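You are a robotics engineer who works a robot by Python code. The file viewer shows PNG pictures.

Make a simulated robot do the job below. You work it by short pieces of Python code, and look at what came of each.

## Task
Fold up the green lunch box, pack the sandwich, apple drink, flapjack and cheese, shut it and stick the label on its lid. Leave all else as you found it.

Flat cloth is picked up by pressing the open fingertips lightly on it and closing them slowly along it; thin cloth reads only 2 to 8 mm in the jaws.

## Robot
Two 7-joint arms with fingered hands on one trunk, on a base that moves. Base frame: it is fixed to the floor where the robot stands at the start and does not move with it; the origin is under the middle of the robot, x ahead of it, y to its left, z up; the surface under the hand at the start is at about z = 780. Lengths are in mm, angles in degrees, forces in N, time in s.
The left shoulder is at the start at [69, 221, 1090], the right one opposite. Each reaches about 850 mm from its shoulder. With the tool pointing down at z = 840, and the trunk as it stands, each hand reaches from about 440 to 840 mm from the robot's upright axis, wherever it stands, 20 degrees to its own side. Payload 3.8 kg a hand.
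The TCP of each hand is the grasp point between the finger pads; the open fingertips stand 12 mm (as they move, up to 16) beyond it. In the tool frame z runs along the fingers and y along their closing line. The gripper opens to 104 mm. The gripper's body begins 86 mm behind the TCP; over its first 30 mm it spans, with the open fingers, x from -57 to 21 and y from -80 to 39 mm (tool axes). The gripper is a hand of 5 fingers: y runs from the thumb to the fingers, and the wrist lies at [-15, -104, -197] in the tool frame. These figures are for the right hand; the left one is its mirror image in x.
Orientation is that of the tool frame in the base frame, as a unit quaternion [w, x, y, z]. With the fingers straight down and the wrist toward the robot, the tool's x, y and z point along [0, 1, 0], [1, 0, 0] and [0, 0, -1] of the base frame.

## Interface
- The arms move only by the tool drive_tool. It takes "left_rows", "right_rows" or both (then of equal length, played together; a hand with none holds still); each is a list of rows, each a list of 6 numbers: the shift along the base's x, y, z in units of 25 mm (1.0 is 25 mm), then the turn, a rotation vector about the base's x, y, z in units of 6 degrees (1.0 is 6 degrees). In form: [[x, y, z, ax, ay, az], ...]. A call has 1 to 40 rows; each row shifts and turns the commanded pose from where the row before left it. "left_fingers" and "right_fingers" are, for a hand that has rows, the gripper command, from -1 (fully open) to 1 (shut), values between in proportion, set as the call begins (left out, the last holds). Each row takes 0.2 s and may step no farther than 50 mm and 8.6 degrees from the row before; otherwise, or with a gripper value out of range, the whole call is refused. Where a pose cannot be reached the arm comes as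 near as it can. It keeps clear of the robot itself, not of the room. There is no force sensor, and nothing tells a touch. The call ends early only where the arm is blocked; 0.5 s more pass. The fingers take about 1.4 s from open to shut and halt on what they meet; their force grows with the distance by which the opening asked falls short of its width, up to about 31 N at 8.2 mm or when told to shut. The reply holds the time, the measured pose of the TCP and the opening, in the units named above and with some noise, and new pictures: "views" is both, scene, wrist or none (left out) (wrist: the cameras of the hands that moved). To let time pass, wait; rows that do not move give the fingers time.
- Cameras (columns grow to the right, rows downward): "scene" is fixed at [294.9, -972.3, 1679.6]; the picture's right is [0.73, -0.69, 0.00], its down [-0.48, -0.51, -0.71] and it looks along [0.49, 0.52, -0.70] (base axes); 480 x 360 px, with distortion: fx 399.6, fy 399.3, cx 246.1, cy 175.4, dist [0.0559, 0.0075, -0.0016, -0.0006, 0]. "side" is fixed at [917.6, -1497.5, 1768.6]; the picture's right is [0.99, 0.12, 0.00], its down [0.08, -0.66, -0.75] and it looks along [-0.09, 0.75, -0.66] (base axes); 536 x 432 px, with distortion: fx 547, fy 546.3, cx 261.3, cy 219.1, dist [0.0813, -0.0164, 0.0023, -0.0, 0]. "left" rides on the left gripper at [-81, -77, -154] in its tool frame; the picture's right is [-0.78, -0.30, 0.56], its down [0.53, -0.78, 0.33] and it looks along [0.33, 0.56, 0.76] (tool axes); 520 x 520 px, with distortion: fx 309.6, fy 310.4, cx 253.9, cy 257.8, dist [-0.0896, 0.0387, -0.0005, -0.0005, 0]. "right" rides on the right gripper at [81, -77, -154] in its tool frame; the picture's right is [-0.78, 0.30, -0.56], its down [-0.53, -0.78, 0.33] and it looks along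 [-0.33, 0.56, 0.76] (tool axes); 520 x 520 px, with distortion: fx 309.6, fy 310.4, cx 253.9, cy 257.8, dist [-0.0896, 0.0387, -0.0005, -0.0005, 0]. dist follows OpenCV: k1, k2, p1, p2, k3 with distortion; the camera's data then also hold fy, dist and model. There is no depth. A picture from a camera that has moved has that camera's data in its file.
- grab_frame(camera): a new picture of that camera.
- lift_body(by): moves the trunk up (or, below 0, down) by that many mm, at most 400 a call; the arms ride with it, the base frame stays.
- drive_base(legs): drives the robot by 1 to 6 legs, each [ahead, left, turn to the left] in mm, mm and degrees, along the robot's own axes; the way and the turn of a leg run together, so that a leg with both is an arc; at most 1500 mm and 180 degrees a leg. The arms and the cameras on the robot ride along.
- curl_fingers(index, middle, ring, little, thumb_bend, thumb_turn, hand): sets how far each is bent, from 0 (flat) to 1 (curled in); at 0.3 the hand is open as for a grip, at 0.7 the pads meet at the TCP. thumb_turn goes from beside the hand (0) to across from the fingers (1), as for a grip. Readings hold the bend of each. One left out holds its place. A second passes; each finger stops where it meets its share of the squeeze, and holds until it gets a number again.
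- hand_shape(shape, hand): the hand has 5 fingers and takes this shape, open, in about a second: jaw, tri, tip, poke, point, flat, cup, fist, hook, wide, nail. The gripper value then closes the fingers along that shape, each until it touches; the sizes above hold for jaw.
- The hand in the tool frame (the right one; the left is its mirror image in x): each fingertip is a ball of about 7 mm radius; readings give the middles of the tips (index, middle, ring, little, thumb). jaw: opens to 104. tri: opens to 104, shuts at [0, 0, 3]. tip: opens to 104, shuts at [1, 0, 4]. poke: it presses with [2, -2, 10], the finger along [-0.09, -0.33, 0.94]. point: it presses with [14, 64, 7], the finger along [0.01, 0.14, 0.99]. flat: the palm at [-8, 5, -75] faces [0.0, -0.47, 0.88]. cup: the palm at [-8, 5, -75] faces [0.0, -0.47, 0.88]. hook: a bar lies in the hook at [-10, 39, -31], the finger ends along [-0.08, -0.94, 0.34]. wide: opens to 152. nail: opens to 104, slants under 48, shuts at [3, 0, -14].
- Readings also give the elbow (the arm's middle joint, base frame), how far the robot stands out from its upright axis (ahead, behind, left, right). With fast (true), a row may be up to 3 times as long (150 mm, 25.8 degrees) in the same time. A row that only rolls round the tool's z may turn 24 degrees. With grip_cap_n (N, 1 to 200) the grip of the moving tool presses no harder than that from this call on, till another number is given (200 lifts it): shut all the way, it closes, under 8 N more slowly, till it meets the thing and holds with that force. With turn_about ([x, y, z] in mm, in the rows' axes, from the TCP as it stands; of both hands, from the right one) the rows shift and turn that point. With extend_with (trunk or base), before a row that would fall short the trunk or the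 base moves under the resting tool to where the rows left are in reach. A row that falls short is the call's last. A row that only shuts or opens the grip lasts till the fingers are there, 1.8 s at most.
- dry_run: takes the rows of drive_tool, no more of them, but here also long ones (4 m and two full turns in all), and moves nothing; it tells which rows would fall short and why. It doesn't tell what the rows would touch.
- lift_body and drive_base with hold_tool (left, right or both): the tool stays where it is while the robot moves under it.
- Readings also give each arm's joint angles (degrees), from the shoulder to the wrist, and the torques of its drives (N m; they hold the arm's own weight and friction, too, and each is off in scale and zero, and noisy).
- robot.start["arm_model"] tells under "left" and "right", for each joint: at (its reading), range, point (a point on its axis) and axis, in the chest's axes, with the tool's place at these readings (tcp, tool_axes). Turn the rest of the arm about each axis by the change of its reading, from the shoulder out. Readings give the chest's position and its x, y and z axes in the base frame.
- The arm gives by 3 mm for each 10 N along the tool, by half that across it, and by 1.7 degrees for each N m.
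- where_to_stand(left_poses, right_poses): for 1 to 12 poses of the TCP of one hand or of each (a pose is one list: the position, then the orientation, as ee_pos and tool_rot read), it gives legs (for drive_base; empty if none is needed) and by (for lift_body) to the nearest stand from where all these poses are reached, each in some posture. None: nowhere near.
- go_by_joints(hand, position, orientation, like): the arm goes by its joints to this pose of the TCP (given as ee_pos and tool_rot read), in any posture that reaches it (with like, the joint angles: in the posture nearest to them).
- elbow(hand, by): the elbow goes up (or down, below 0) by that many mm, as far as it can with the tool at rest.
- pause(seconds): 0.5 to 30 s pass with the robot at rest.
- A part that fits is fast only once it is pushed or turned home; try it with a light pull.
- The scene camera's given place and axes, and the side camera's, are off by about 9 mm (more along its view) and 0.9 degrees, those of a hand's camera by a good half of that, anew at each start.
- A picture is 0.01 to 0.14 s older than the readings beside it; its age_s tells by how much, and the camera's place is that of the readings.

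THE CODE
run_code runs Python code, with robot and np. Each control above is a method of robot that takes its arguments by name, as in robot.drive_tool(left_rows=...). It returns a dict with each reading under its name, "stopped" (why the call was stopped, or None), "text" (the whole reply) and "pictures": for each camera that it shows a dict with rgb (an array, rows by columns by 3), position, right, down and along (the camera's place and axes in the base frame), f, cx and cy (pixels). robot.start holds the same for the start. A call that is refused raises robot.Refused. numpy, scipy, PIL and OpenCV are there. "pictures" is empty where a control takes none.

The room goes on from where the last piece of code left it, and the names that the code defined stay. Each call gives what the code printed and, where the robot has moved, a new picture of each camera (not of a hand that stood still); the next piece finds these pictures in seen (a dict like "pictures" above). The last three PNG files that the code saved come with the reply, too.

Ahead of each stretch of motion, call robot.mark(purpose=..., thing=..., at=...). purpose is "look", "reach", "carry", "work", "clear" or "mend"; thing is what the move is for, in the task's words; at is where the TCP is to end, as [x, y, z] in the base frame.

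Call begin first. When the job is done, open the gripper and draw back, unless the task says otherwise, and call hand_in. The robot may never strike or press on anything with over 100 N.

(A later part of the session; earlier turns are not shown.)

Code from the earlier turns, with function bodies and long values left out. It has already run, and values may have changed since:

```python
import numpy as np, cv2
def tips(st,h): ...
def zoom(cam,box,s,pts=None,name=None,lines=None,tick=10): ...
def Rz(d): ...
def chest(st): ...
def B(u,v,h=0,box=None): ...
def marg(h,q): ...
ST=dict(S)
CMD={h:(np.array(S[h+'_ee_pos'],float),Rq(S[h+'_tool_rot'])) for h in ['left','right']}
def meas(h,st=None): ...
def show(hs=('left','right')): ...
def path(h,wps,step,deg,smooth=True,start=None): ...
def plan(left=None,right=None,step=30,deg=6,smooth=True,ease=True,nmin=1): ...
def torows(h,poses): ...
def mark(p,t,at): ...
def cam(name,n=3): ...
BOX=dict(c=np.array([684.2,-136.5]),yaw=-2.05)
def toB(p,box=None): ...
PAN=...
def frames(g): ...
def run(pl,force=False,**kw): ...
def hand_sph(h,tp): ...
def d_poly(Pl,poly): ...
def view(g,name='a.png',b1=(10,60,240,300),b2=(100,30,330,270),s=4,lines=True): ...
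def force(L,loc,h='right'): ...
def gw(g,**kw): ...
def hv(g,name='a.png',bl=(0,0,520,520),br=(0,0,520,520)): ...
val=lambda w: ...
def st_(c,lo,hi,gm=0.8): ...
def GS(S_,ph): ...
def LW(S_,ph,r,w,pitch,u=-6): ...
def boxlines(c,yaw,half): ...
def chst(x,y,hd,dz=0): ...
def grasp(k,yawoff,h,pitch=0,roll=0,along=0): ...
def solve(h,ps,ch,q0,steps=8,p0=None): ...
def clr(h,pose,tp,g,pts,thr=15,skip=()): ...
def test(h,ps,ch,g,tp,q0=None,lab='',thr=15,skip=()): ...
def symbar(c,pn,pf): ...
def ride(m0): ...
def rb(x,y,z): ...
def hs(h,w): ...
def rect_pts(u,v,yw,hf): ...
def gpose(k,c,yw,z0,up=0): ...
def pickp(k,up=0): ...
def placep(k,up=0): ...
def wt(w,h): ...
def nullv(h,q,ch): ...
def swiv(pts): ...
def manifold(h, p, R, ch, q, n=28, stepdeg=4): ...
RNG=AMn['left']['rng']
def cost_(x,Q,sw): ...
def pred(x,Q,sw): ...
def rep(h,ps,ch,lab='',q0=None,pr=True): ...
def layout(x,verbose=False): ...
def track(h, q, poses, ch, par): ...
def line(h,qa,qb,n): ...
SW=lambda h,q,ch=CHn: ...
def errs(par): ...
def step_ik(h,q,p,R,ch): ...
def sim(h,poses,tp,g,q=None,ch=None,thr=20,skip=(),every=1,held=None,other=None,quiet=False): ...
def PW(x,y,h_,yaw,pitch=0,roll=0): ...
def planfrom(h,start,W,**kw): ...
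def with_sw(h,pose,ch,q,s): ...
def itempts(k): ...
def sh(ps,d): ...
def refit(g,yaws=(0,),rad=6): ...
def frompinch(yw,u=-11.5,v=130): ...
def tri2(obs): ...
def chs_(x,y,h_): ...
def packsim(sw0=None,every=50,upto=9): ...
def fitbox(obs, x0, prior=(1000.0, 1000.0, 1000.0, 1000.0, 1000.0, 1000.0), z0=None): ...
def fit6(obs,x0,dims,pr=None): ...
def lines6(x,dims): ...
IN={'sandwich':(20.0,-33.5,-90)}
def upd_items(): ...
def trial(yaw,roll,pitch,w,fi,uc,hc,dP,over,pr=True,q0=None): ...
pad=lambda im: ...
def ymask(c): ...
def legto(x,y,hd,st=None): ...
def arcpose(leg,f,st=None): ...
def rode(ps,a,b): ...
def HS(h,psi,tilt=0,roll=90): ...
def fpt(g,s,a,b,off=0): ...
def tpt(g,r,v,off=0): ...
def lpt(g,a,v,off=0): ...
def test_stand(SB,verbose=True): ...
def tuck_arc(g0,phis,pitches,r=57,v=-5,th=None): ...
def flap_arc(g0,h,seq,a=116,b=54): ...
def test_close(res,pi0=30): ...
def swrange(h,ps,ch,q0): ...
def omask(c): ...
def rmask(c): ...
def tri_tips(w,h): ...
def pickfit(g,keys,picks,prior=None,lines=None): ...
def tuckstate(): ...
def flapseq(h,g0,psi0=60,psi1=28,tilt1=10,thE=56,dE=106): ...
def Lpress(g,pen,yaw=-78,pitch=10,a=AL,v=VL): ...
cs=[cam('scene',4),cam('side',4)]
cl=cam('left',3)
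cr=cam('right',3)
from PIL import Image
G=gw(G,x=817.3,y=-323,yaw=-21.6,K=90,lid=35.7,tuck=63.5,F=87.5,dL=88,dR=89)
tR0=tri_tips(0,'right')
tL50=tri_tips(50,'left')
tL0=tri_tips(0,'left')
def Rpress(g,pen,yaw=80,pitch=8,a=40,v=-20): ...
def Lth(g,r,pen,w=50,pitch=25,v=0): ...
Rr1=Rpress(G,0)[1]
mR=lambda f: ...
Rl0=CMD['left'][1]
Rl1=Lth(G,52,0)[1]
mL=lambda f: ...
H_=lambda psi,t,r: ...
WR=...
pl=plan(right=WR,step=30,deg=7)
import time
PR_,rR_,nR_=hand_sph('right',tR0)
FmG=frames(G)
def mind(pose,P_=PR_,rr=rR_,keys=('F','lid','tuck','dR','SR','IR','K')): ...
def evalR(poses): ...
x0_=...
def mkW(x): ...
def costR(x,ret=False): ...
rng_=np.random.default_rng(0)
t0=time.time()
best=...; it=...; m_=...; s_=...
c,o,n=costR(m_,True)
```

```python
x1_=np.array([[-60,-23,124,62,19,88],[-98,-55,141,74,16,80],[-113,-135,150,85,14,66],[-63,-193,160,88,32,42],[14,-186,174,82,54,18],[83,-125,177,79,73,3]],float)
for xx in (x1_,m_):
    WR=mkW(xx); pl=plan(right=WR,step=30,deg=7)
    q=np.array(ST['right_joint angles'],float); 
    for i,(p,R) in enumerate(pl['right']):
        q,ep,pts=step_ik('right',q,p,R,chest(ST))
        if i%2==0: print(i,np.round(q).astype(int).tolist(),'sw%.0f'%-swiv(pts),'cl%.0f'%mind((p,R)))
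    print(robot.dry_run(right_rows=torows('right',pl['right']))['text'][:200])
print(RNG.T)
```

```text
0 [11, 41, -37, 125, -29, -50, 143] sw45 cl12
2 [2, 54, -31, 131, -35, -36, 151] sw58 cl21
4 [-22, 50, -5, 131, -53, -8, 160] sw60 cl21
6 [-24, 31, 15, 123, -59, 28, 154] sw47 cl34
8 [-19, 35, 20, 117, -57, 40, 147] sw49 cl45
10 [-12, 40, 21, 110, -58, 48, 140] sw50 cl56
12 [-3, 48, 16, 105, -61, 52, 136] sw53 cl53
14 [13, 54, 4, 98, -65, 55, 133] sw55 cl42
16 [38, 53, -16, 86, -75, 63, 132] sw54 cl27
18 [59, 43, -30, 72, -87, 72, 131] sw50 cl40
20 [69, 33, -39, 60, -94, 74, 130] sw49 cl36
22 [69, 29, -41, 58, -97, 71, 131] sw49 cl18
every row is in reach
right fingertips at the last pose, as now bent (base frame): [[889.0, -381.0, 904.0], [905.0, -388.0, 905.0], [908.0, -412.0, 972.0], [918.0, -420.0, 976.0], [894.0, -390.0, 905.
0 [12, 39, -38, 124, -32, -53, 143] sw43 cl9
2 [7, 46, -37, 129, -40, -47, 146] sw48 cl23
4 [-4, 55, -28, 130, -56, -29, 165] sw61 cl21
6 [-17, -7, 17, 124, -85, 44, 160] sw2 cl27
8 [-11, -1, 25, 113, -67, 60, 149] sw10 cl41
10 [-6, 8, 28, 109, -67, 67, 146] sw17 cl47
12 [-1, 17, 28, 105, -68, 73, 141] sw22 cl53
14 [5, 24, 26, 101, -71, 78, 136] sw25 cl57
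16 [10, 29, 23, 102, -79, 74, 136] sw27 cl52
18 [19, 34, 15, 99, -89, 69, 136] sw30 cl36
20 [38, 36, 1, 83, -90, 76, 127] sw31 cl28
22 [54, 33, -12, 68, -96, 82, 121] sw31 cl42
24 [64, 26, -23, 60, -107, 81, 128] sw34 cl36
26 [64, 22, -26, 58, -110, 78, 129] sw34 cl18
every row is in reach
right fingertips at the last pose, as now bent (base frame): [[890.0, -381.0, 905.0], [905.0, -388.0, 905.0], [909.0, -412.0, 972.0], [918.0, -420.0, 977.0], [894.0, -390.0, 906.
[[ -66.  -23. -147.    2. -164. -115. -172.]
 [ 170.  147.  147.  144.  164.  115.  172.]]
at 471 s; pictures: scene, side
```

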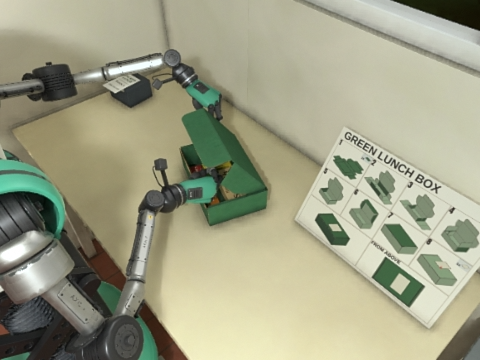

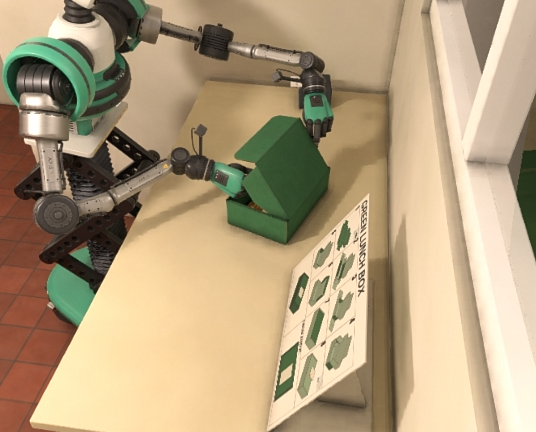

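```python
WR=mkW(x1_); WR[0]=(B(-57,-23,126),H_(62,19,88))
WL=[(B(17,178,135),Rl0),(B(0,192,195),mL(0.2)),(B(-25,150,262),mL(0.6)),(B(-40,60,282),Rl1),Lth(G,52,-36)]
pl=plan(left=WL,right=WR,step=30,deg=7)
sim('right',pl['right'],tR0,G,thr=16,every=50,other=('left',pl['left'],tL0)); sim('left',pl['left'],tL0,G,thr=16,every=50)
mark('mend','lunch box lid',WR[-1][0])
r=run(pl)
show()
def look(n=3):
    global cs,cl,cr
    for n_ in ('scene','side','left','right'): cam(n_,1)
    cs=[cam('scene',n),cam('side',n)]; cl=cam('left',n); cr=cam('right',n)
def FF(): print('FL(u,v,h)',np.round(force(ST,[0,0,0],'left')[0]@Rz(BOX['yaw']),1),'FR',np.round(force(ST,[0,0,0],'right')[0]@Rz(BOX['yaw']),1))
look()
view(G,'/tmp/a.png',b1=(150,70,310,240),b2=(200,85,360,255),s=5.5); hv(G,'/tmp/b.png'); FF(); print(np.round(ST['right_joint angles']),np.round(ST['left_joint angles']))
```

```text
0 [761, -323, 900] m18(j4) d340 sw45 elb [309, -593, 924] F/lit0:14 IR/palm:14
22 [893, -385, 910] m41(j7) d570 sw47 elb [514, -542, 1039] 
0 [895, -180, 907] m41(j2) d586 sw58 elb [574, 87, 1065] lid/idx4:0 dL/idx4:-0
1 [898, -166, 913] m42(j2) d587 sw58 elb [574, 91, 1069] lid/idx4:14 dL/idx4:14
22 [781, -309, 1046] m35(j6) d415 sw67 elb [579, 80, 1075] 
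left tcp [ 779.1 -309.3 1045.4] err [-2.1 -0.6 -1. ] rot err [ 0.2 -0.2 -0.5] w 0.0 tri bend [0.71, 0.71, 1.0, 1.0, 0.72, 1.0] 
   q [79.1, 17.6, -68.1, 108.2, 22.2, -79.7, 60.1] tq [14.86, -1.15, 7.11, 1.98, -0.93, 0.63, 0.02] elb [580.5, 81.2, 1070.3]
right tcp [ 896.5 -388.   907. ] err [ 3.4 -3.4 -3. ] rot err [ 0.4 -0.3 -0.3] w 0.2 tri bend [0.71, 0.71, 1.0, 1.0, 0.69, 1.0] 
   q [70.3, 30.4, -46.1, 57.1, -92.0, 68.1, 129.5] tq [18.72, 1.49, 6.83, 4.28, 0.75, -0.72, 0.01] elb [512.7, -551.3, 1054.5]
FL(u,v,h) [ 1.3 -0.6 -1.1] FR [0.4 0.3 0. ]
[ 70.  30. -46.  57. -92.  68. 130.] [ 79.  18. -68. 108.  22. -80.  60.]
at 476 s; pictures: scene, right, left, side, a.png, b.png
```

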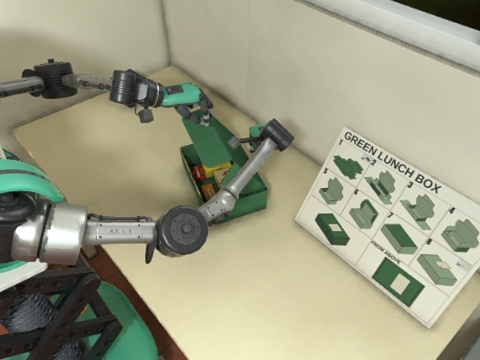

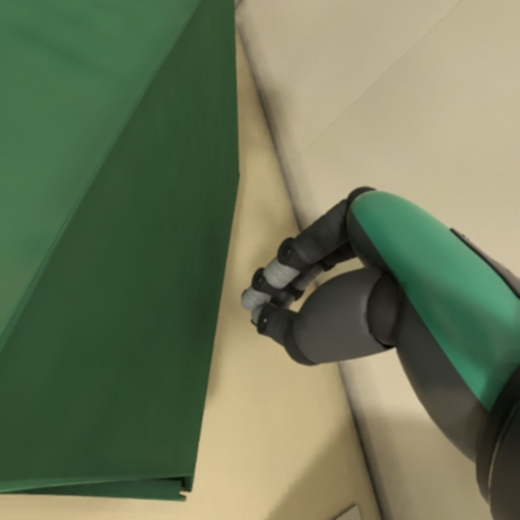

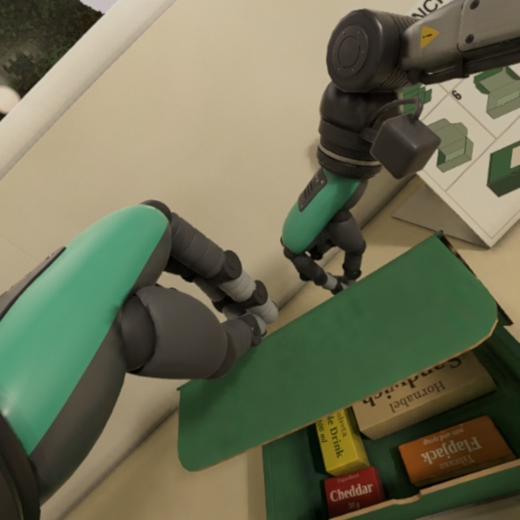

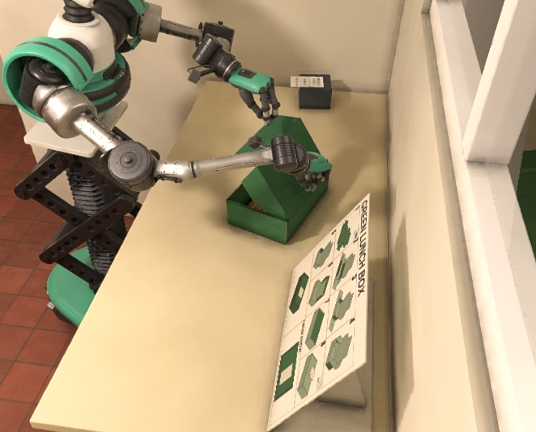

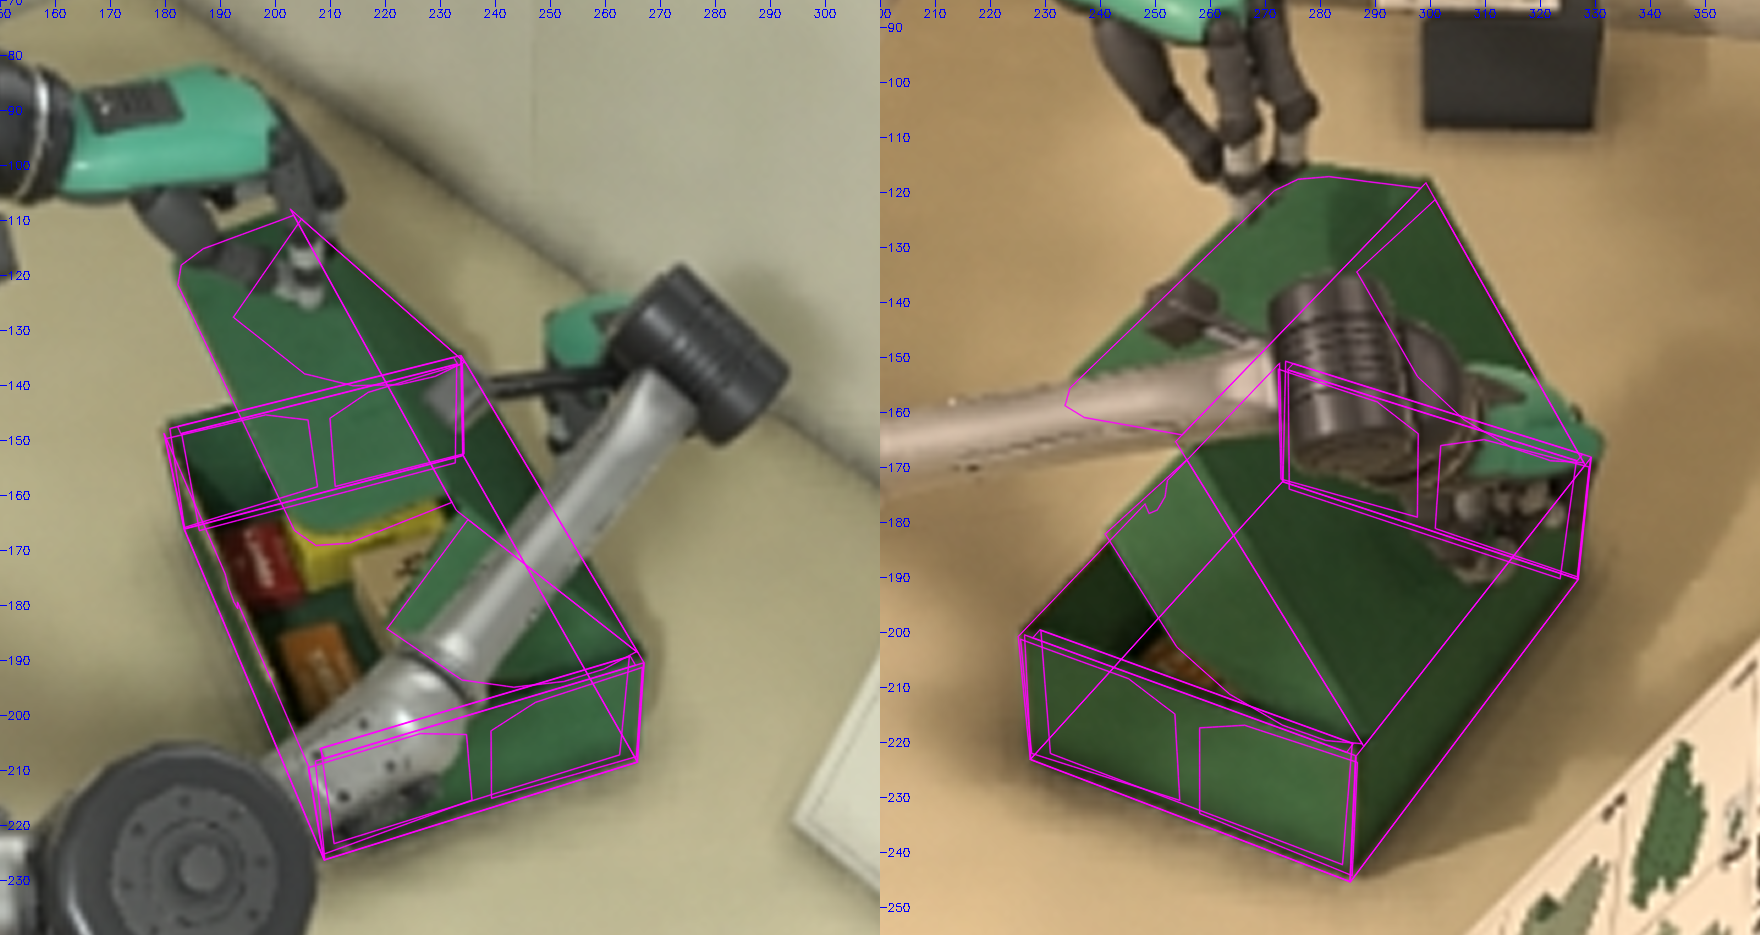

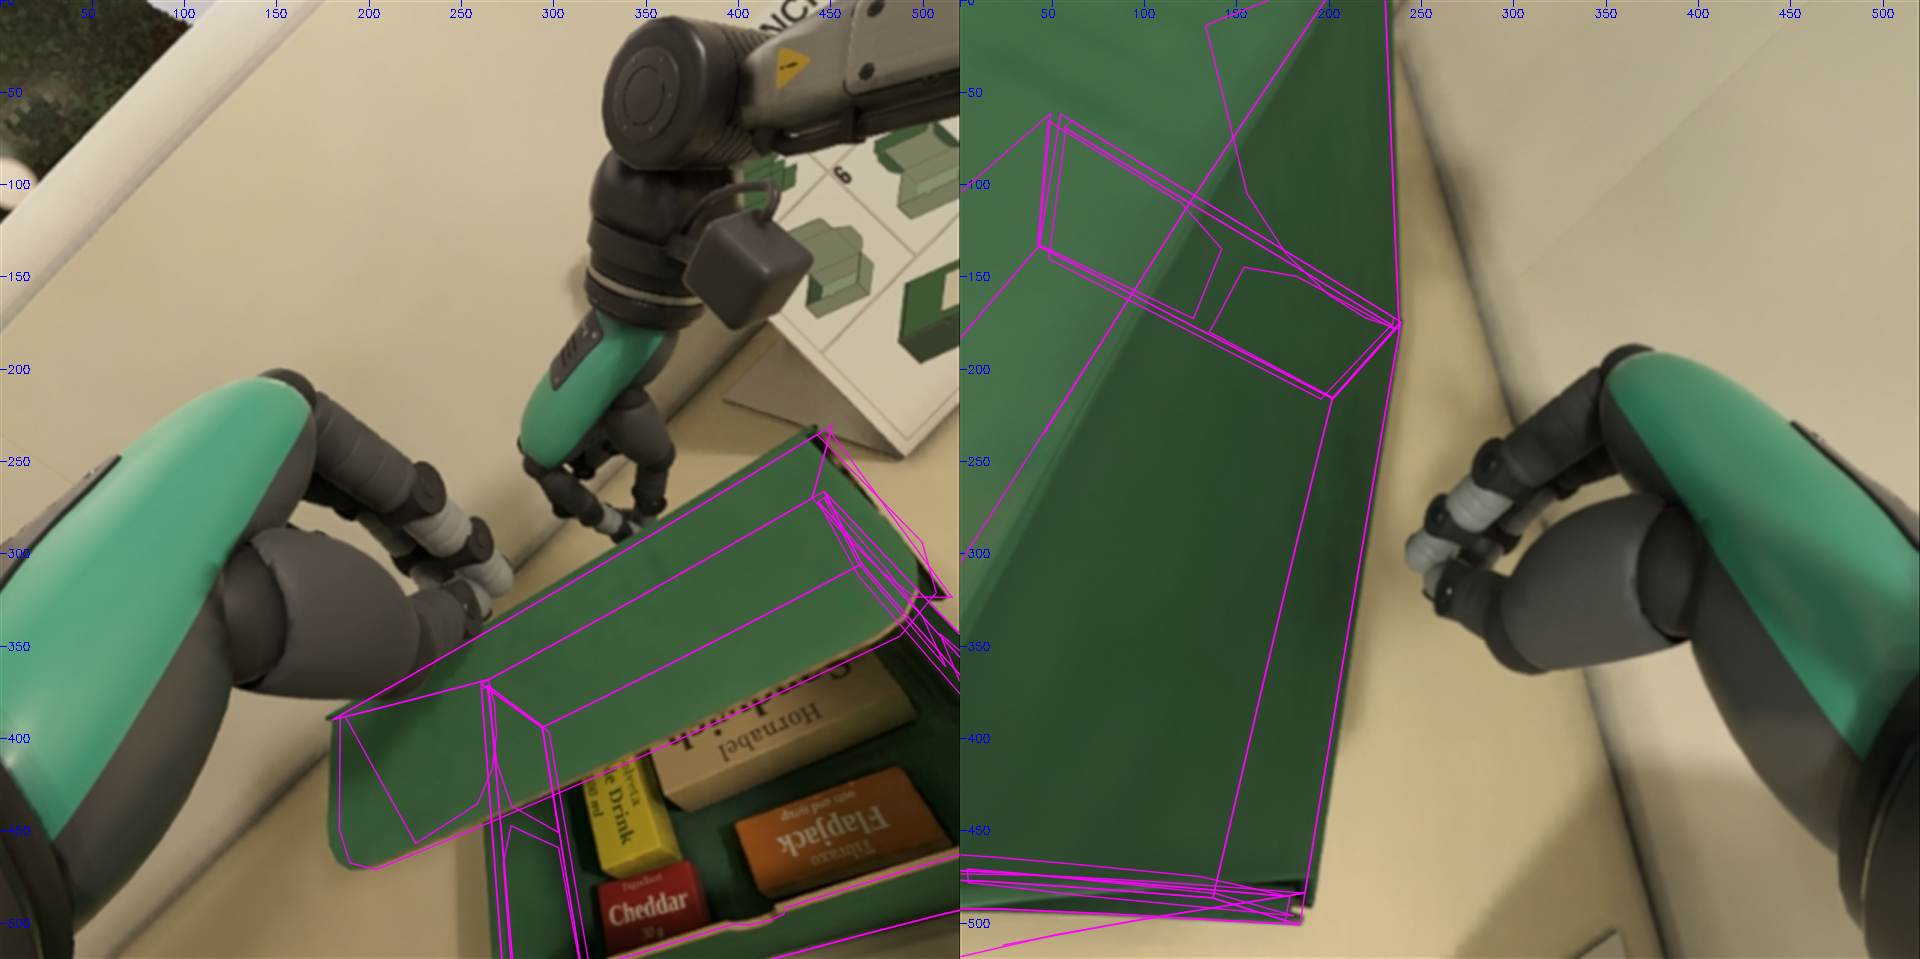

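```python
OFFR=Rz(BOX['yaw'])@[-1,0,5.5]; OFFL=Rz(BOX['yaw'])@[2.5,3,2]
TH_=[35.7,45,52,58,63,66,74,80]
def sched(th):
    I=lambda v:float(np.interp(th,TH_,v))
    return dict(phi=I([63.5,73,82,91,97,99,99,99]),r=I([52,50.5,49,47.5,46.5,46,45,45]),pitch=I([25,27,29,29,28,26.5,22,20]),penR=I([3,6,8,9.5,10,10,10,10]))
def closepose(th,g=None,dphi=0,dpen=0):
    s=sched(th); g=gw(g or G,lid=th,tuck=s['phi']+dphi); Tn=np.radians(s['phi']-62)*1000/s['r']
    Ln=Lth(g,s['r'],0,50,s['pitch']); Lc=sh(Lth(g,s['r'],0.7*Tn,50,s['pitch']),OFFL); Rn=Rpress(g,0); Rc=sh(Rpress(g,s['penR']+dpen),OFFR)
    return g,Ln,Lc,Rn,Rc,Tn
for th in (35.7,40,45,50,55,58,61,64,67,70,73,76):
    g,Ln,Lc,Rn,Rc,Tn=closepose(th); Fm=frames(g); ft=Ln[0]+Ln[1]@tL50[0]; loc=(ft-Fm['lid'][1])@Fm['lid'][0]
    print(th,'phi%.0f Tn%.0f'%(g['tuck'],Tn),'tip',np.round(toB(tpt(g,70,0)))[[0,2]],'thumb',np.round(toB(Ln[0]+Ln[1]@tL50[4]))[[0,2]],'finger a%.0f c%.1f'%(loc[0]-166.5,-loc[2]-8.3),'|',clr('left',Ln,tL50,g,np.zeros((7,3)),10,('table',)),'|',clr('right',Rn,tR0,g,np.zeros((7,3)),12,('table',)))
ths=np.arange(35.7,76,4); cp=[closepose(t) for t in ths]
_=sim('left',[c[2] for c in cp],tL50,[c[0] for c in cp],thr=-50,every=3); _=sim('right',[c[4] for c in cp],tR0,[c[0] for c in cp],thr=45,every=3,skip=tuple(PAN)+tuple(IN),other=('left',[c[2] for c in cp],tL50))
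```

```text
35.7 phi64 Tn1 tip [-78. 204.] thumb [-62. 215.] finger a184 c13.1 | tuck/th8:-1 | lid/idx8:-0
40 phi68 Tn2 tip [-86. 186.] thumb [-70. 199.] finger a176 c10.6 | tuck/th8:-1 | lid/idx8:-0
45 phi73 Tn4 tip [-91. 165.] thumb [-78. 181.] finger a168 c7.9 | lid/idx8:8 tuck/th8:-1 | lid/idx8:-0
50 phi79 Tn6 tip [-93. 142.] thumb [-83. 162.] finger a158 c5.3 | lid/idx8:5 tuck/th8:-1 | lid/idx8:-0
55 phi86 Tn9 tip [-92. 121.] thumb [-85. 143.] finger a148 c2.6 | lid/idx8:2 tuck/th8:-1 | lid/idx8:-0
58 phi91 Tn11 tip [-89. 108.] thumb [-85. 132.] finger a141 c1.0 | lid/idx8:1 tuck/th8:-1 | lid/idx8:-0
61 phi95 Tn12 tip [-86.  97.] thumb [-84. 121.] finger a135 c-1.0 | lid/mid8:-1 tuck/th8:-1 | lid/idx8:-0
64 phi98 Tn13 tip [-83.  87.] thumb [-84. 112.] finger a128 c-3.1 | lid/idx8:-3 tuck/th8:-1 | lid/idx8:-0
67 phi99 Tn14 tip [-82.  77.] thumb [-84. 103.] finger a123 c-6.0 | lid/idx8:-6 tuck/ring5:-1 | lid/idx8:-0
70 phi99 Tn14 tip [-82.  68.] thumb [-85.  94.] finger a120 c-9.4 | lid/mid8:-7 tuck/ring6:-3 | lid/idx8:-0
73 phi99 Tn14 tip [-81.  59.] thumb [-85.  85.] finger a116 c-13.1 | F/th8:5 lid/ring6:-4 tuck/ring6:-4 | lid/th8:-0
76 phi99 Tn14 tip [-79.  51.] thumb [-85.  76.] finger a113 c-16.8 | F/th8:1 lid/idx7:-7 tuck/ring6:-3 | lid/th8:-1
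0 [790, -309, 1013] m37(j4) d421 sw66 elb [573, 82, 1059] 
3 [773, -302, 967] m33(j4) d402 sw66 elb [558, 99, 1032] 
6 [774, -303, 922] m35(j4) d411 sw66 elb [548, 102, 1013] 
9 [778, -304, 884] m40(j4) d432 sw65 elb [547, 94, 1008] 
10 [778, -304, 872] m42(j4) d438 sw65 elb [547, 91, 1007] 
0 [876, -378, 903] m37(j7) d553 sw56 elb [501, -565, 1041] 
3 [867, -374, 896] m36(j7) d545 sw56 elb [494, -571, 1036] 
6 [861, -372, 887] m35(j7) d540 sw57 elb [489, -574, 1031] 
7 [860, -371, 884] m35(j7) d539 sw57 elb [488, -574, 1029]  other idx1/mid6:42
8 [859, -371, 881] m35(j7) d539 sw57 elb [487, -575, 1028]  other idx2/mid6:39
9 [858, -371, 879] m35(j7) d538 sw57 elb [486, -575, 1027]  other idx2/mid5:37
10 [858, -371, 876] m36(j7) d538 sw57 elb [485, -575, 1026]  other idx3/mid5:35
at 476 s; pictures: none, as the robot has not moved
```

```python
def triL(w):
    t=tri_tips(w,'left').copy(); t[2]=[24.6,-4.8,-65.2]; t[3]=[37.2,-6.2,-71.3]; return t
P_,rr_,nm_=hand_sph('left',triL(50)); print([(n,np.round(p).astype(int).tolist()) for n,p in zip(nm_,P_) if n.startswith('ring') or n.startswith('th')])
def parts(pose,tp,g,h='left',keys=('lid','tuck','F')):
    P_,rr,nm=hand_sph(h,tp); W=pose[0]+P_@pose[1].T; Fm=frames(g); D=np.min([d_poly((W-Fm[k][1])@Fm[k][0],PAN[k][3])-rr-1.3 for k in keys],axis=0)
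    grp=lambda f:min(d for d,n in zip(D,nm) if f(n))
    return grp(lambda n:n[:3] in('idx','mid')),grp(lambda n:n[:3] in('rin','lit')),grp(lambda n:n[:2]=='th' and n<'th7'),grp(lambda n:n[:2] in('pa','he','fl'))
for th in (67,73):
    g=gw(G,lid=th,tuck=99)
    for w in (40,50,60):
        print(th,'w',w,[(p,tuple(np.round(parts(Lth(g,44,0,w,p),triL(w),g)).astype(int).tolist())) for p in (25,32,39,46,53)])
```

```text
[('ring0', [28, 21, -69]), ('ring1', [29, 28, -60]), ('ring2', [29, 28, -49]), ('ring3', [28, 23, -40]), ('ring4', [26, 13, -35]), ('ring5', [25, 2, -37]), ('ring6', [24, -6, -44]), ('ring7', [24, -9, -55]), ('ring8', [25, -5, -65]), ('th0', [-4, -24, -90]), ('th1', [-4, -33, -81]), ('th2', [-3, -41, -70]), ('th3', [-3, -46, -58]), ('th4', [-2, -48, -45]), ('th5', [-1, -48, -32]), ('th6', [-1, -45, -20]), ('th7', [0, -40, -8]), ('th8', [0, -33, 3])]
67 w 40 [(25, (-5, 1, 22, 34)), (32, (-8, 4, 23, 37)), (39, (-5, 8, 24, 41)), (46, (-2, 14, 24, 46)), (53, (0, 19, 24, 51))]
67 w 50 [(25, (-5, 1, 22, 35)), (32, (0, 6, 23, 38)), (39, (4, 9, 24, 42)), (46, (8, 14, 24, 47)), (53, (10, 19, 24, 52))]
67 w 60 [(25, (2, 3, 21, 37)), (32, (8, 6, 22, 40)), (39, (13, 10, 23, 43)), (46, (17, 15, 24, 48)), (53, (20, 20, 24, 53))]
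73 w 40 [(25, (-6, -2, 19, 31)), (32, (-5, 2, 18, 34)), (39, (-8, 5, 17, 38)), (46, (-4, 9, 16, 42)), (53, (-1, 14, 14, 47))]
73 w 50 [(25, (-7, -1, 20, 33)), (32, (-4, 2, 19, 36)), (39, (0, 6, 17, 39)), (46, (5, 10, 16, 43)), (53, (8, 14, 15, 47))]
73 w 60 [(25, (-3, 2, 20, 36)), (32, (3, 3, 19, 37)), (39, (9, 7, 18, 40)), (46, (14, 11, 17, 44)), (53, (17, 16, 16, 48))]
at 476 s; pictures: none, as the robot has not moved
```

```python
def sched(th):
    I=lambda v:float(np.interp(th,TH_,v))
    return dict(phi=I([63.5,73,82,91,97,99,99,99]),r=I([52,50.5,49,47.5,46,45,44,44]),pitch=I([25,26,27,28,30,32,40,46]),penR=I([3,6,8,9.5,10,10,10,10]))
c0=closepose(35.7); pL=[];pR=[]
for f in (0.2,0.5,0.75,0.92,1.0):
    pL.append((CMD['left'][0]+(c0[2][0]-CMD['left'][0])*f,c0[2][1])); pR.append((CMD['right'][0]+(c0[4][0]-CMD['right'][0])*f,c0[4][1]))
for th in (37.5,40,42.5,45,47.5,50,52.5,55,56.5,57):
    c=closepose(th); pL.append(c[2]); pR.append(c[4])
mark('work','lunch box lid',pL[-1][0])
r=run({'left':pL,'right':pR},left_fingers=val(50),right_fingers=1,grip_cap_n=200)
show(); FF(); look(); Gc=c[0]
print('L meas-nominal',np.round((meas('left')[0]-c[1][0])@Rz(BOX['yaw']),1),'R',np.round((meas('right')[0]-c[3][0])@Rz(BOX['yaw']),1)); print(np.round(ST['left_fingertips'],1).tolist(),np.round(ST['right_fingertips'],1).tolist())
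view(Gc,'/tmp/a.png',b1=(150,90,310,240),b2=(200,105,360,255),s=5.5); hv(Gc,'/tmp/b.png')
```

```text
left tcp [ 769.  -300.8  929.1] err [-4.3  1.5 -1.8] rot err [ 0.1  0.1 -0.5] w 51.1 tri bend [0.5, 0.51, 0.95, 0.96, 0.5, 1.0] 
   q [67.8, 22.5, -77.7, 109.8, 5.2, -70.2, 69.2] tq [13.88, -1.2, 7.23, 2.27, -1.3, 0.58, 0.06] elb [550.2, 103.8, 1016.9]
right tcp [ 866.2 -375.3  890.9] err [ 3.9 -2.9  2.2] rot err [ 0.7 -0.5 -0.3] w 0.2 tri bend [0.72, 0.71, 1.0, 1.0, 0.71, 1.0] 
   q [64.0, 35.6, -46.2, 69.9, -92.7, 64.7, 135.4] tq [12.55, 1.43, 4.16, 2.89, 0.31, 0.75, 0.02] elb [490.1, -572.6, 1029.5]
FL(u,v,h) [ 5.1 -1.  -2. ] FR [-3.7 -1.2 -7.1]
L meas-nominal [ 3.8  2.9 -3.6] R [-1.3 -1.3 -0.1]
[[-9.3, 32.9, 4.0], [9.4, 32.2, 3.9], [25.3, -6.4, -54.5], [35.9, -8.0, -62.9], [-0.1, -34.3, 2.7]] [[7.8, -1.6, 2.0], [-9.4, 2.6, 2.4], [-25.3, -5.4, -66.1], [-36.9, -5.4, -70.6], [-1.2, -0.2, -1.9]]
at 480 s; pictures: scene, right, left, side, a.png, b.png
```

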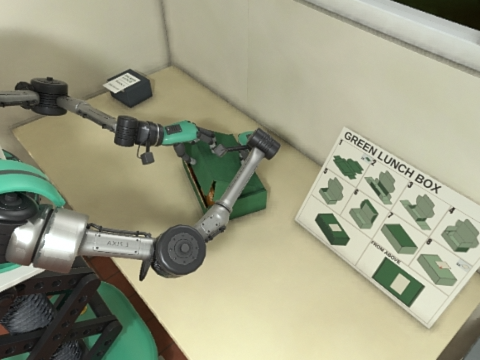

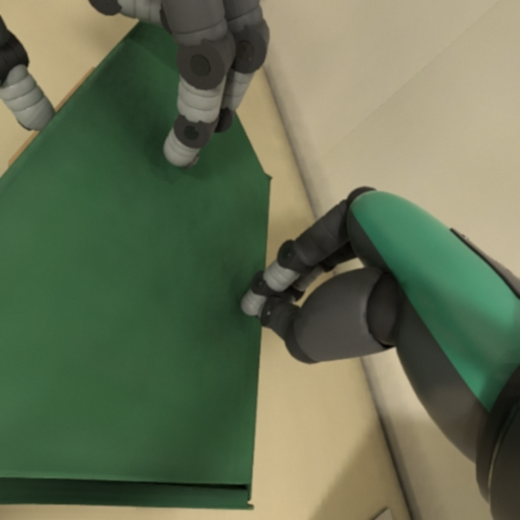

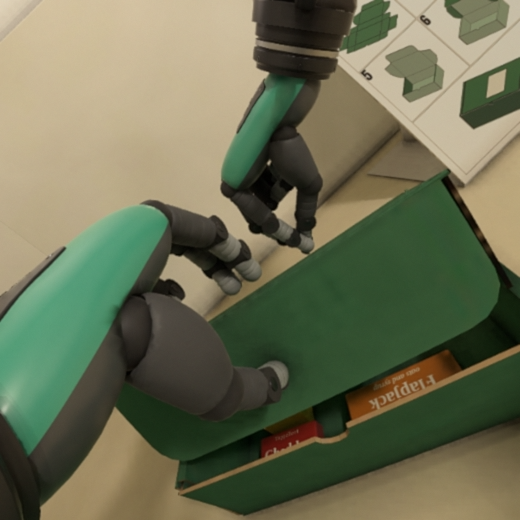

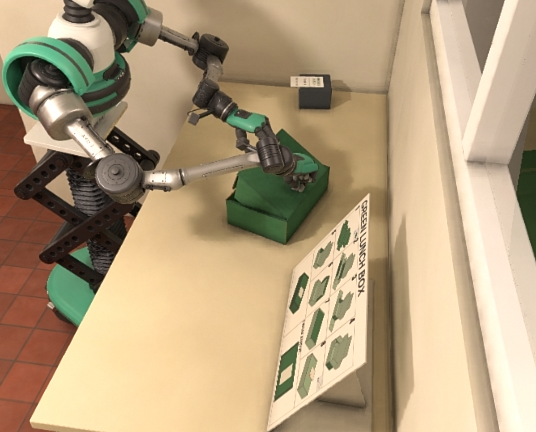

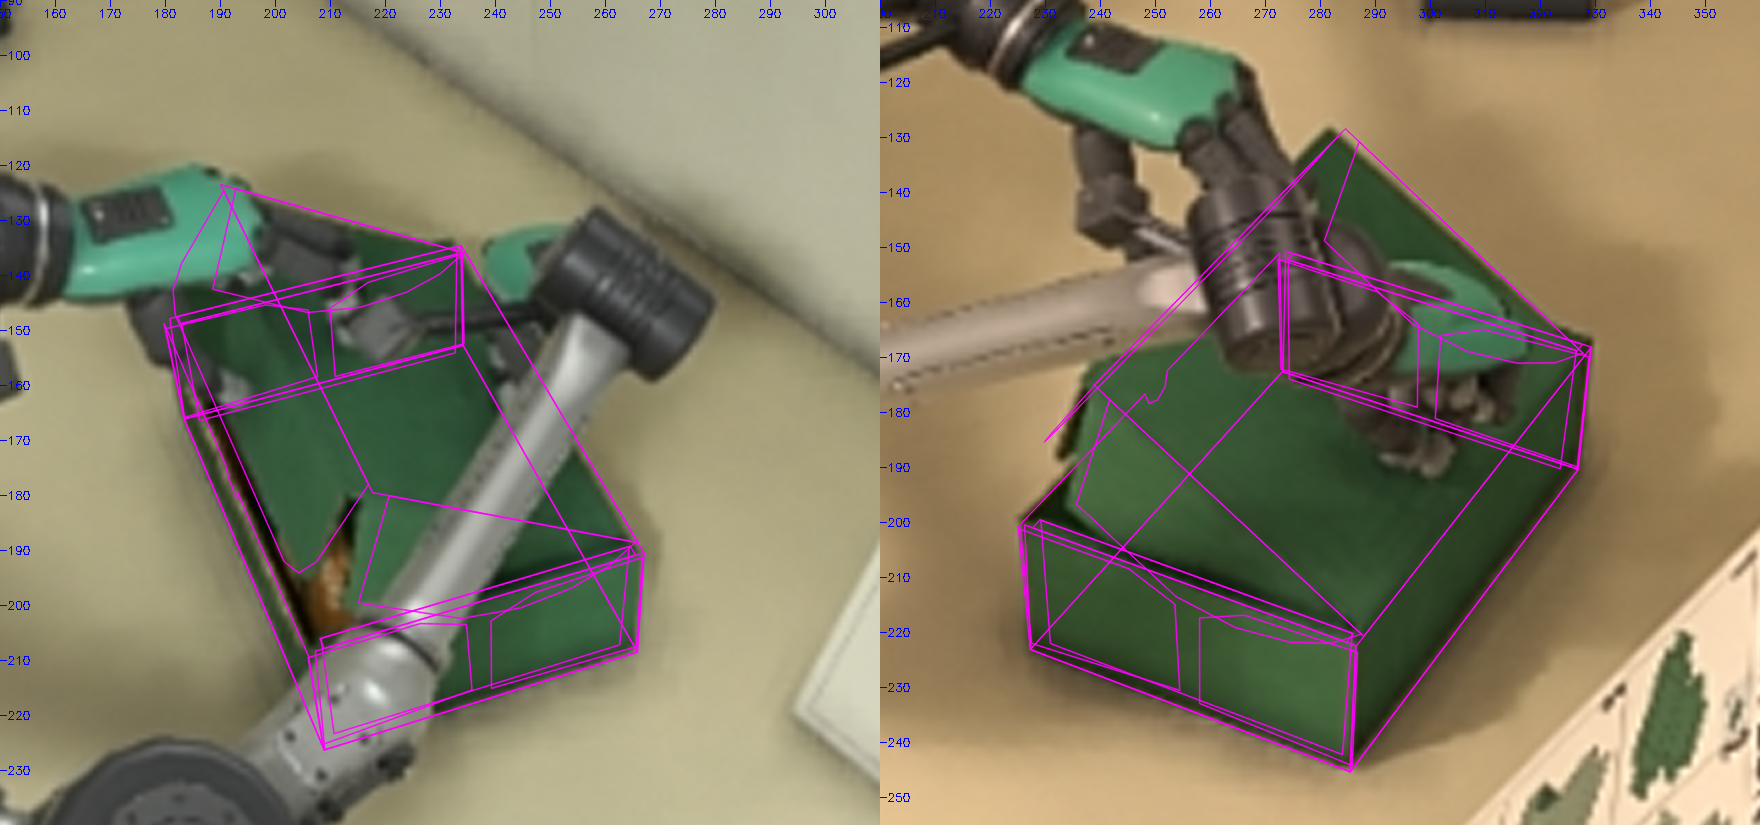

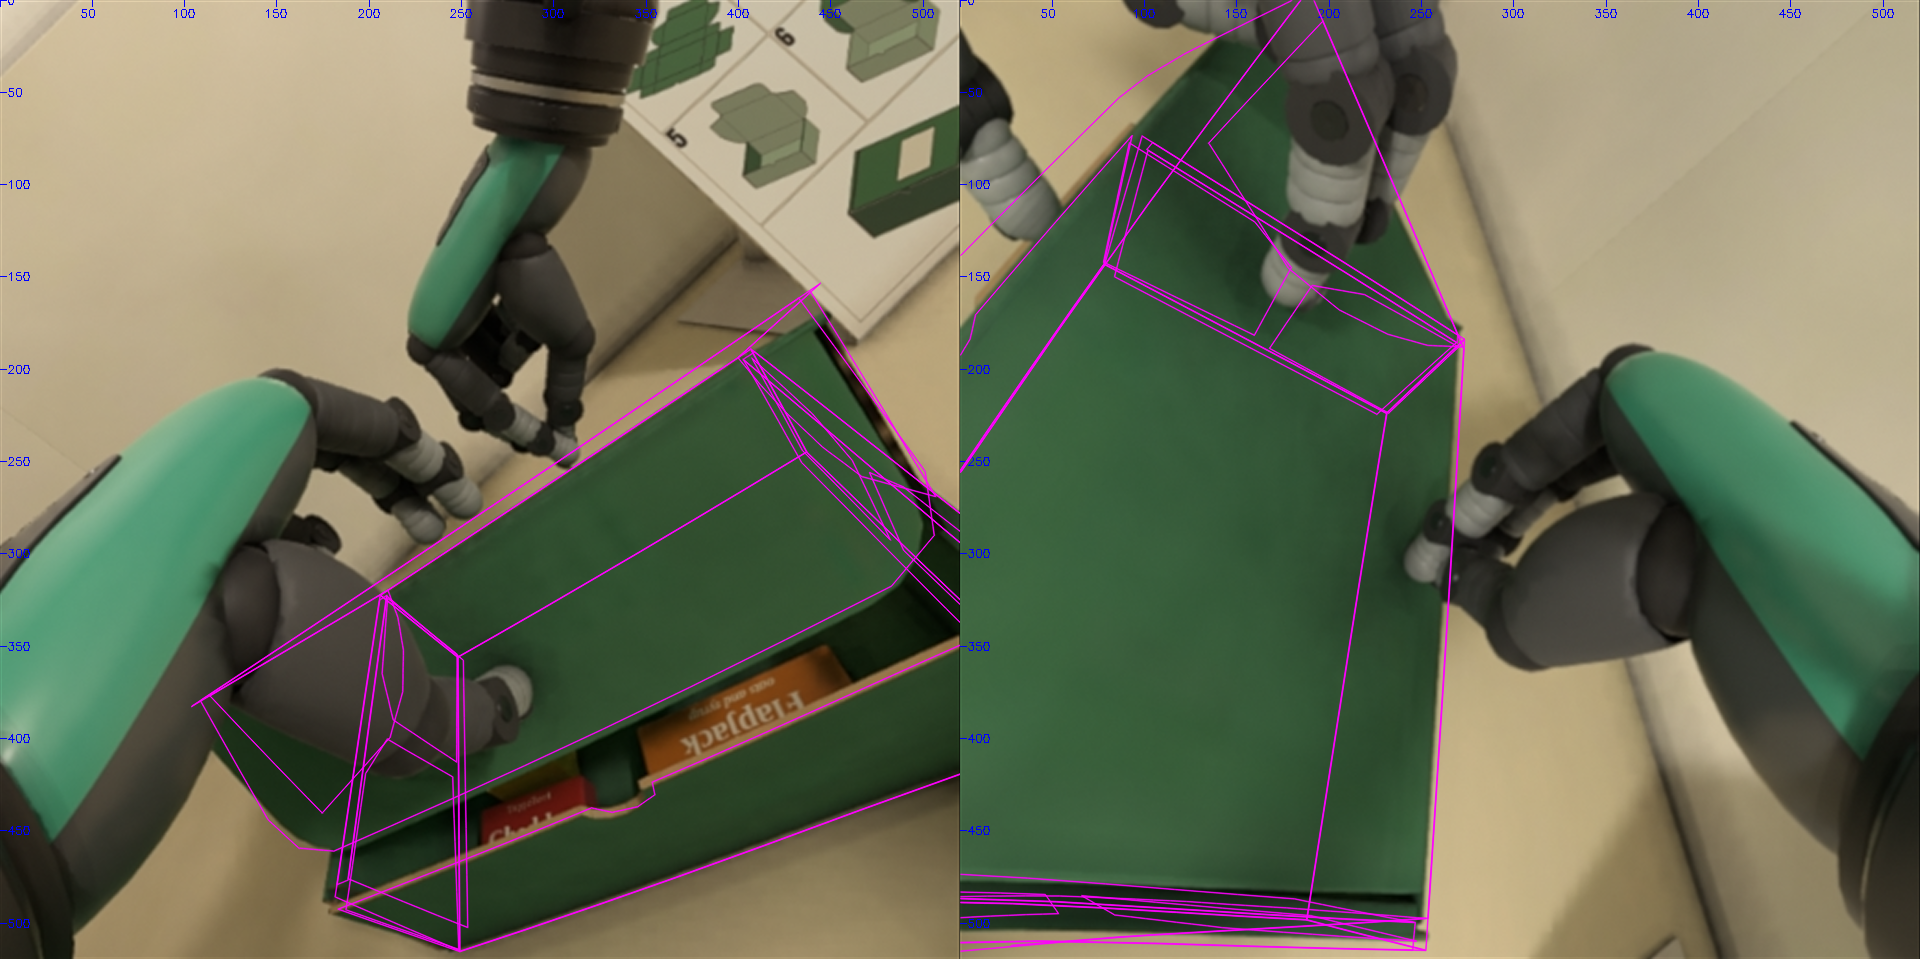

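```python
Image.fromarray(zoom(st_(cl,0,140),(100,150,520,520),3.6,tick=20)).save('/tmp/a.png')
Image.fromarray(np.hstack([zoom(st_(cs[0],0,200),(170,135,240,230),9,tick=10),zoom(st_(cs[1],0,200),(215,150,285,245),9,tick=10)])).save('/tmp/b.png')
```

```text
at 480 s; pictures: a.png, b.png
```

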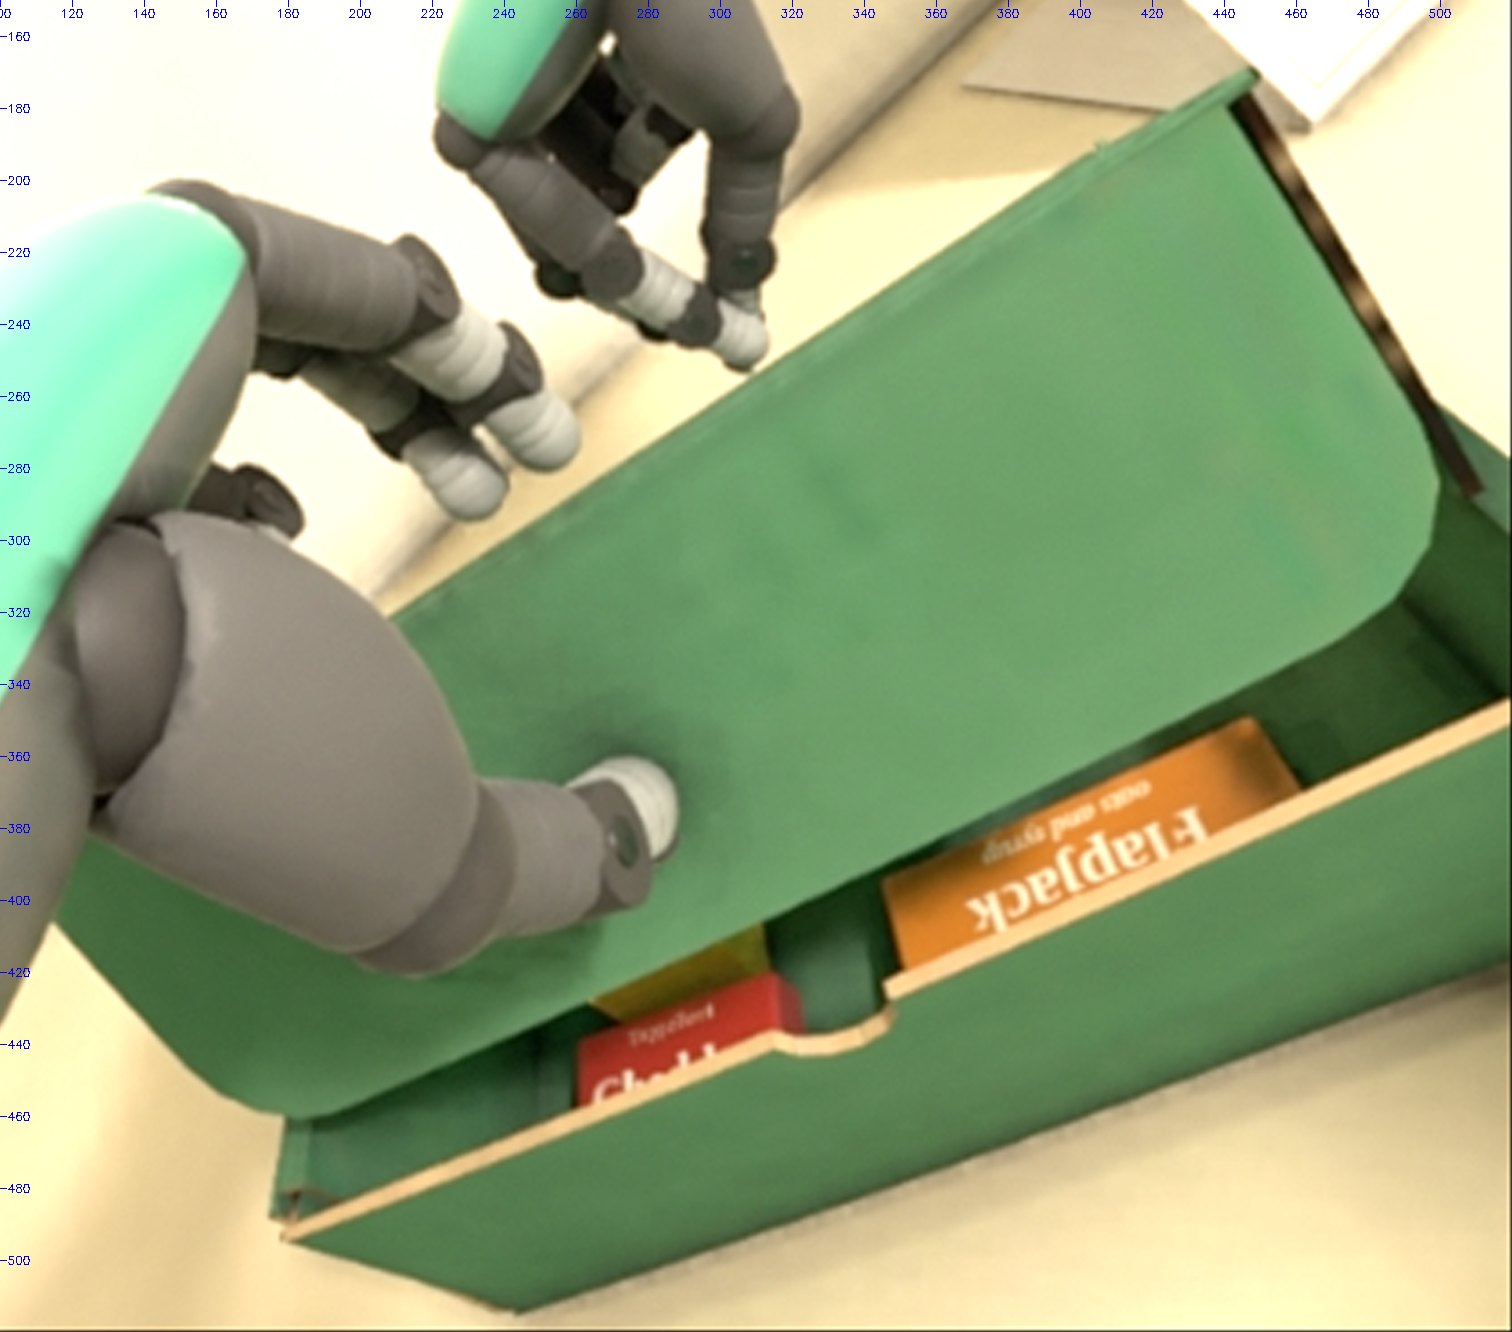

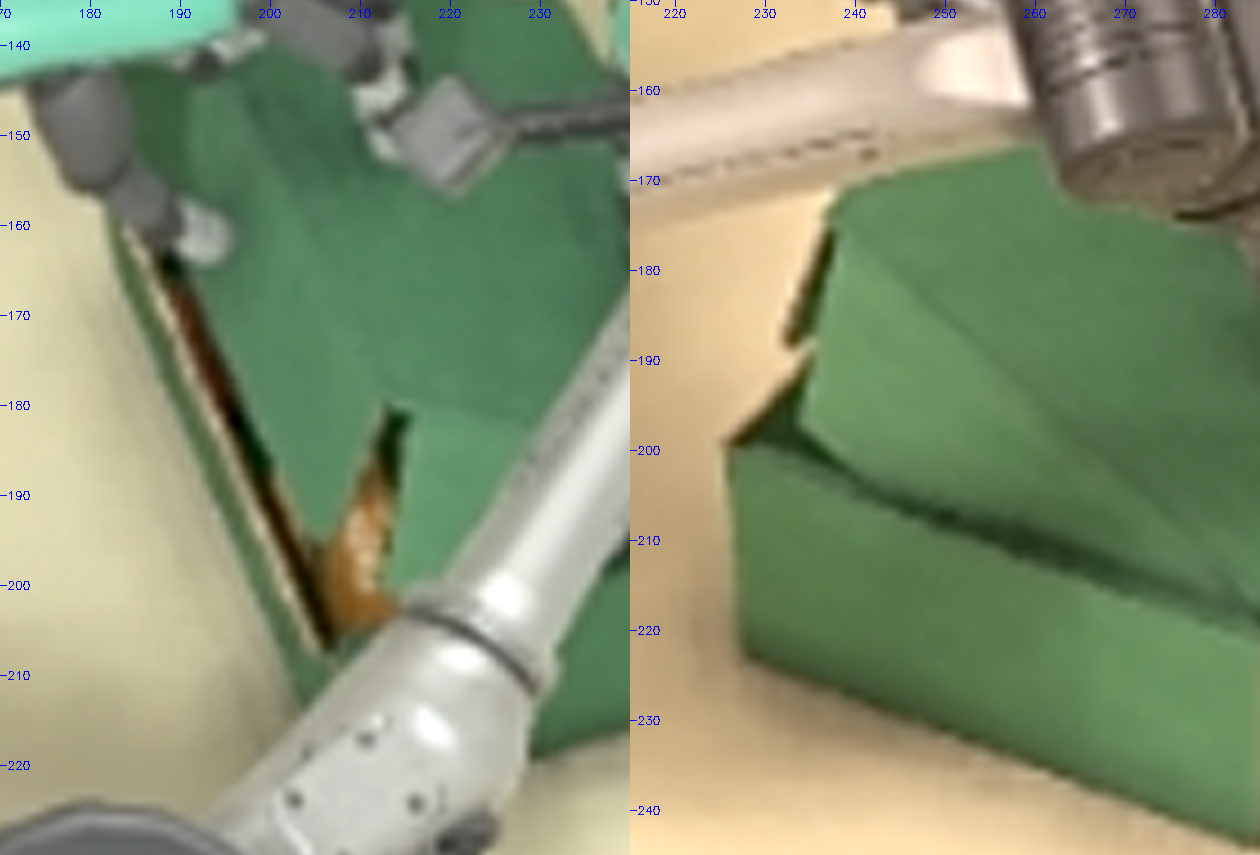

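```python
px=lambda x,y:(100+x/3.6,150+y/3.6)
pk=[(cl,'lid',(332.5,-123),px(1255,76)),(cl,'dR',(302,-190),px(1474,494)),(cl,'F',(-164,131),px(286,1235)),(cl,'base',(-88,131),px(518,1308)),(cl,'F',(-164,11),px(775,1038)),(cl,'F',(-164,-11),px(886,988))]
ln=[(cl,'tuck',(403,97),(403,-97),px(590,1000)),(cl,'tuck',(403,97),(403,-97),px(1250,685)),(cl,'lid',(332.5,123),(332.5,-123),px(500,548)),(cl,'F',(-164,-11),(-164,-131),px(1450,738)),(cl,'base',(-88,131),(-88,-131),px(1400,1000))]
g8=pickfit(Gc,['x','y','z','yaw','lid','tuck','F','dR','K'],pk,prior={'z':1.5,'F':1,'K':1},lines=ln)
print('tip',np.round(toB(tpt(g8,70,0),{'c':np.array([g8['x'],g8['y']]),'yaw':g8['yaw']}),1))
Fm=frames(g8); tp_=np.array(tips(ST,'left')); print('thumb on tuck',np.round((tp_[4]-Fm['tuck'][1])@Fm['tuck'][0]-[332.5,0,0],1),'index on lid',np.round((tp_[0]-Fm['lid'][1])@Fm['lid'][0]-[166.5,0,0],1))
tp_=np.array(tips(ST,'right')); print('R idx',np.round((tp_[0]-Fm['lid'][1])@Fm['lid'][0]-[166.5,0,0],1))
g9=pickfit(gw(Gc,lid=60),['lid','tuck','dR'],[(cs[1],'lid',(332.5,-123),(237.6,175)),(cs[1],'dR',(302,-190),(234,197.5)),(cs[0],'lid',(332.5,-123),(213.5,179.5))],lines=[(cs[0],'tuck',(403,97),(403,-97),(196,178.5)),(cs[1],'tuck',(403,97),(403,-97),(232,187))])
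print('tip',np.round(toB(tpt(g9,70,0)),1))
```

```text
{'x': 819.6, 'y': -320.1, 'z': 781.3, 'yaw': -22.0, 'lid': 54.8, 'tuck': 98.2, 'F': 87.3, 'dR': 89.3, 'K': 93.8} res [-0.4 -1.3 -1.4 -2.7 -0.5 -1.8  0.6  0.6 -0.8 -0.3 -0.1  0.5  0.7 -0.5 -3.8 -1.1 -1.1]
tip [-86.7   0.  102.6]
thumb on tuck [42.1 -1.  -8.2] index on lid [132.5 -10.4 -14.1]
R idx [ 37.7 -33.6 -10.8]
{'lid': 58.5, 'tuck': 93.2, 'dR': 86.7} res [ 0.5  0.8  1.   1.   3.4  1.2  0.3 -0.2]
tip [-87.    0.  105.4]
at 480 s; pictures: none, as the robot has not moved
```

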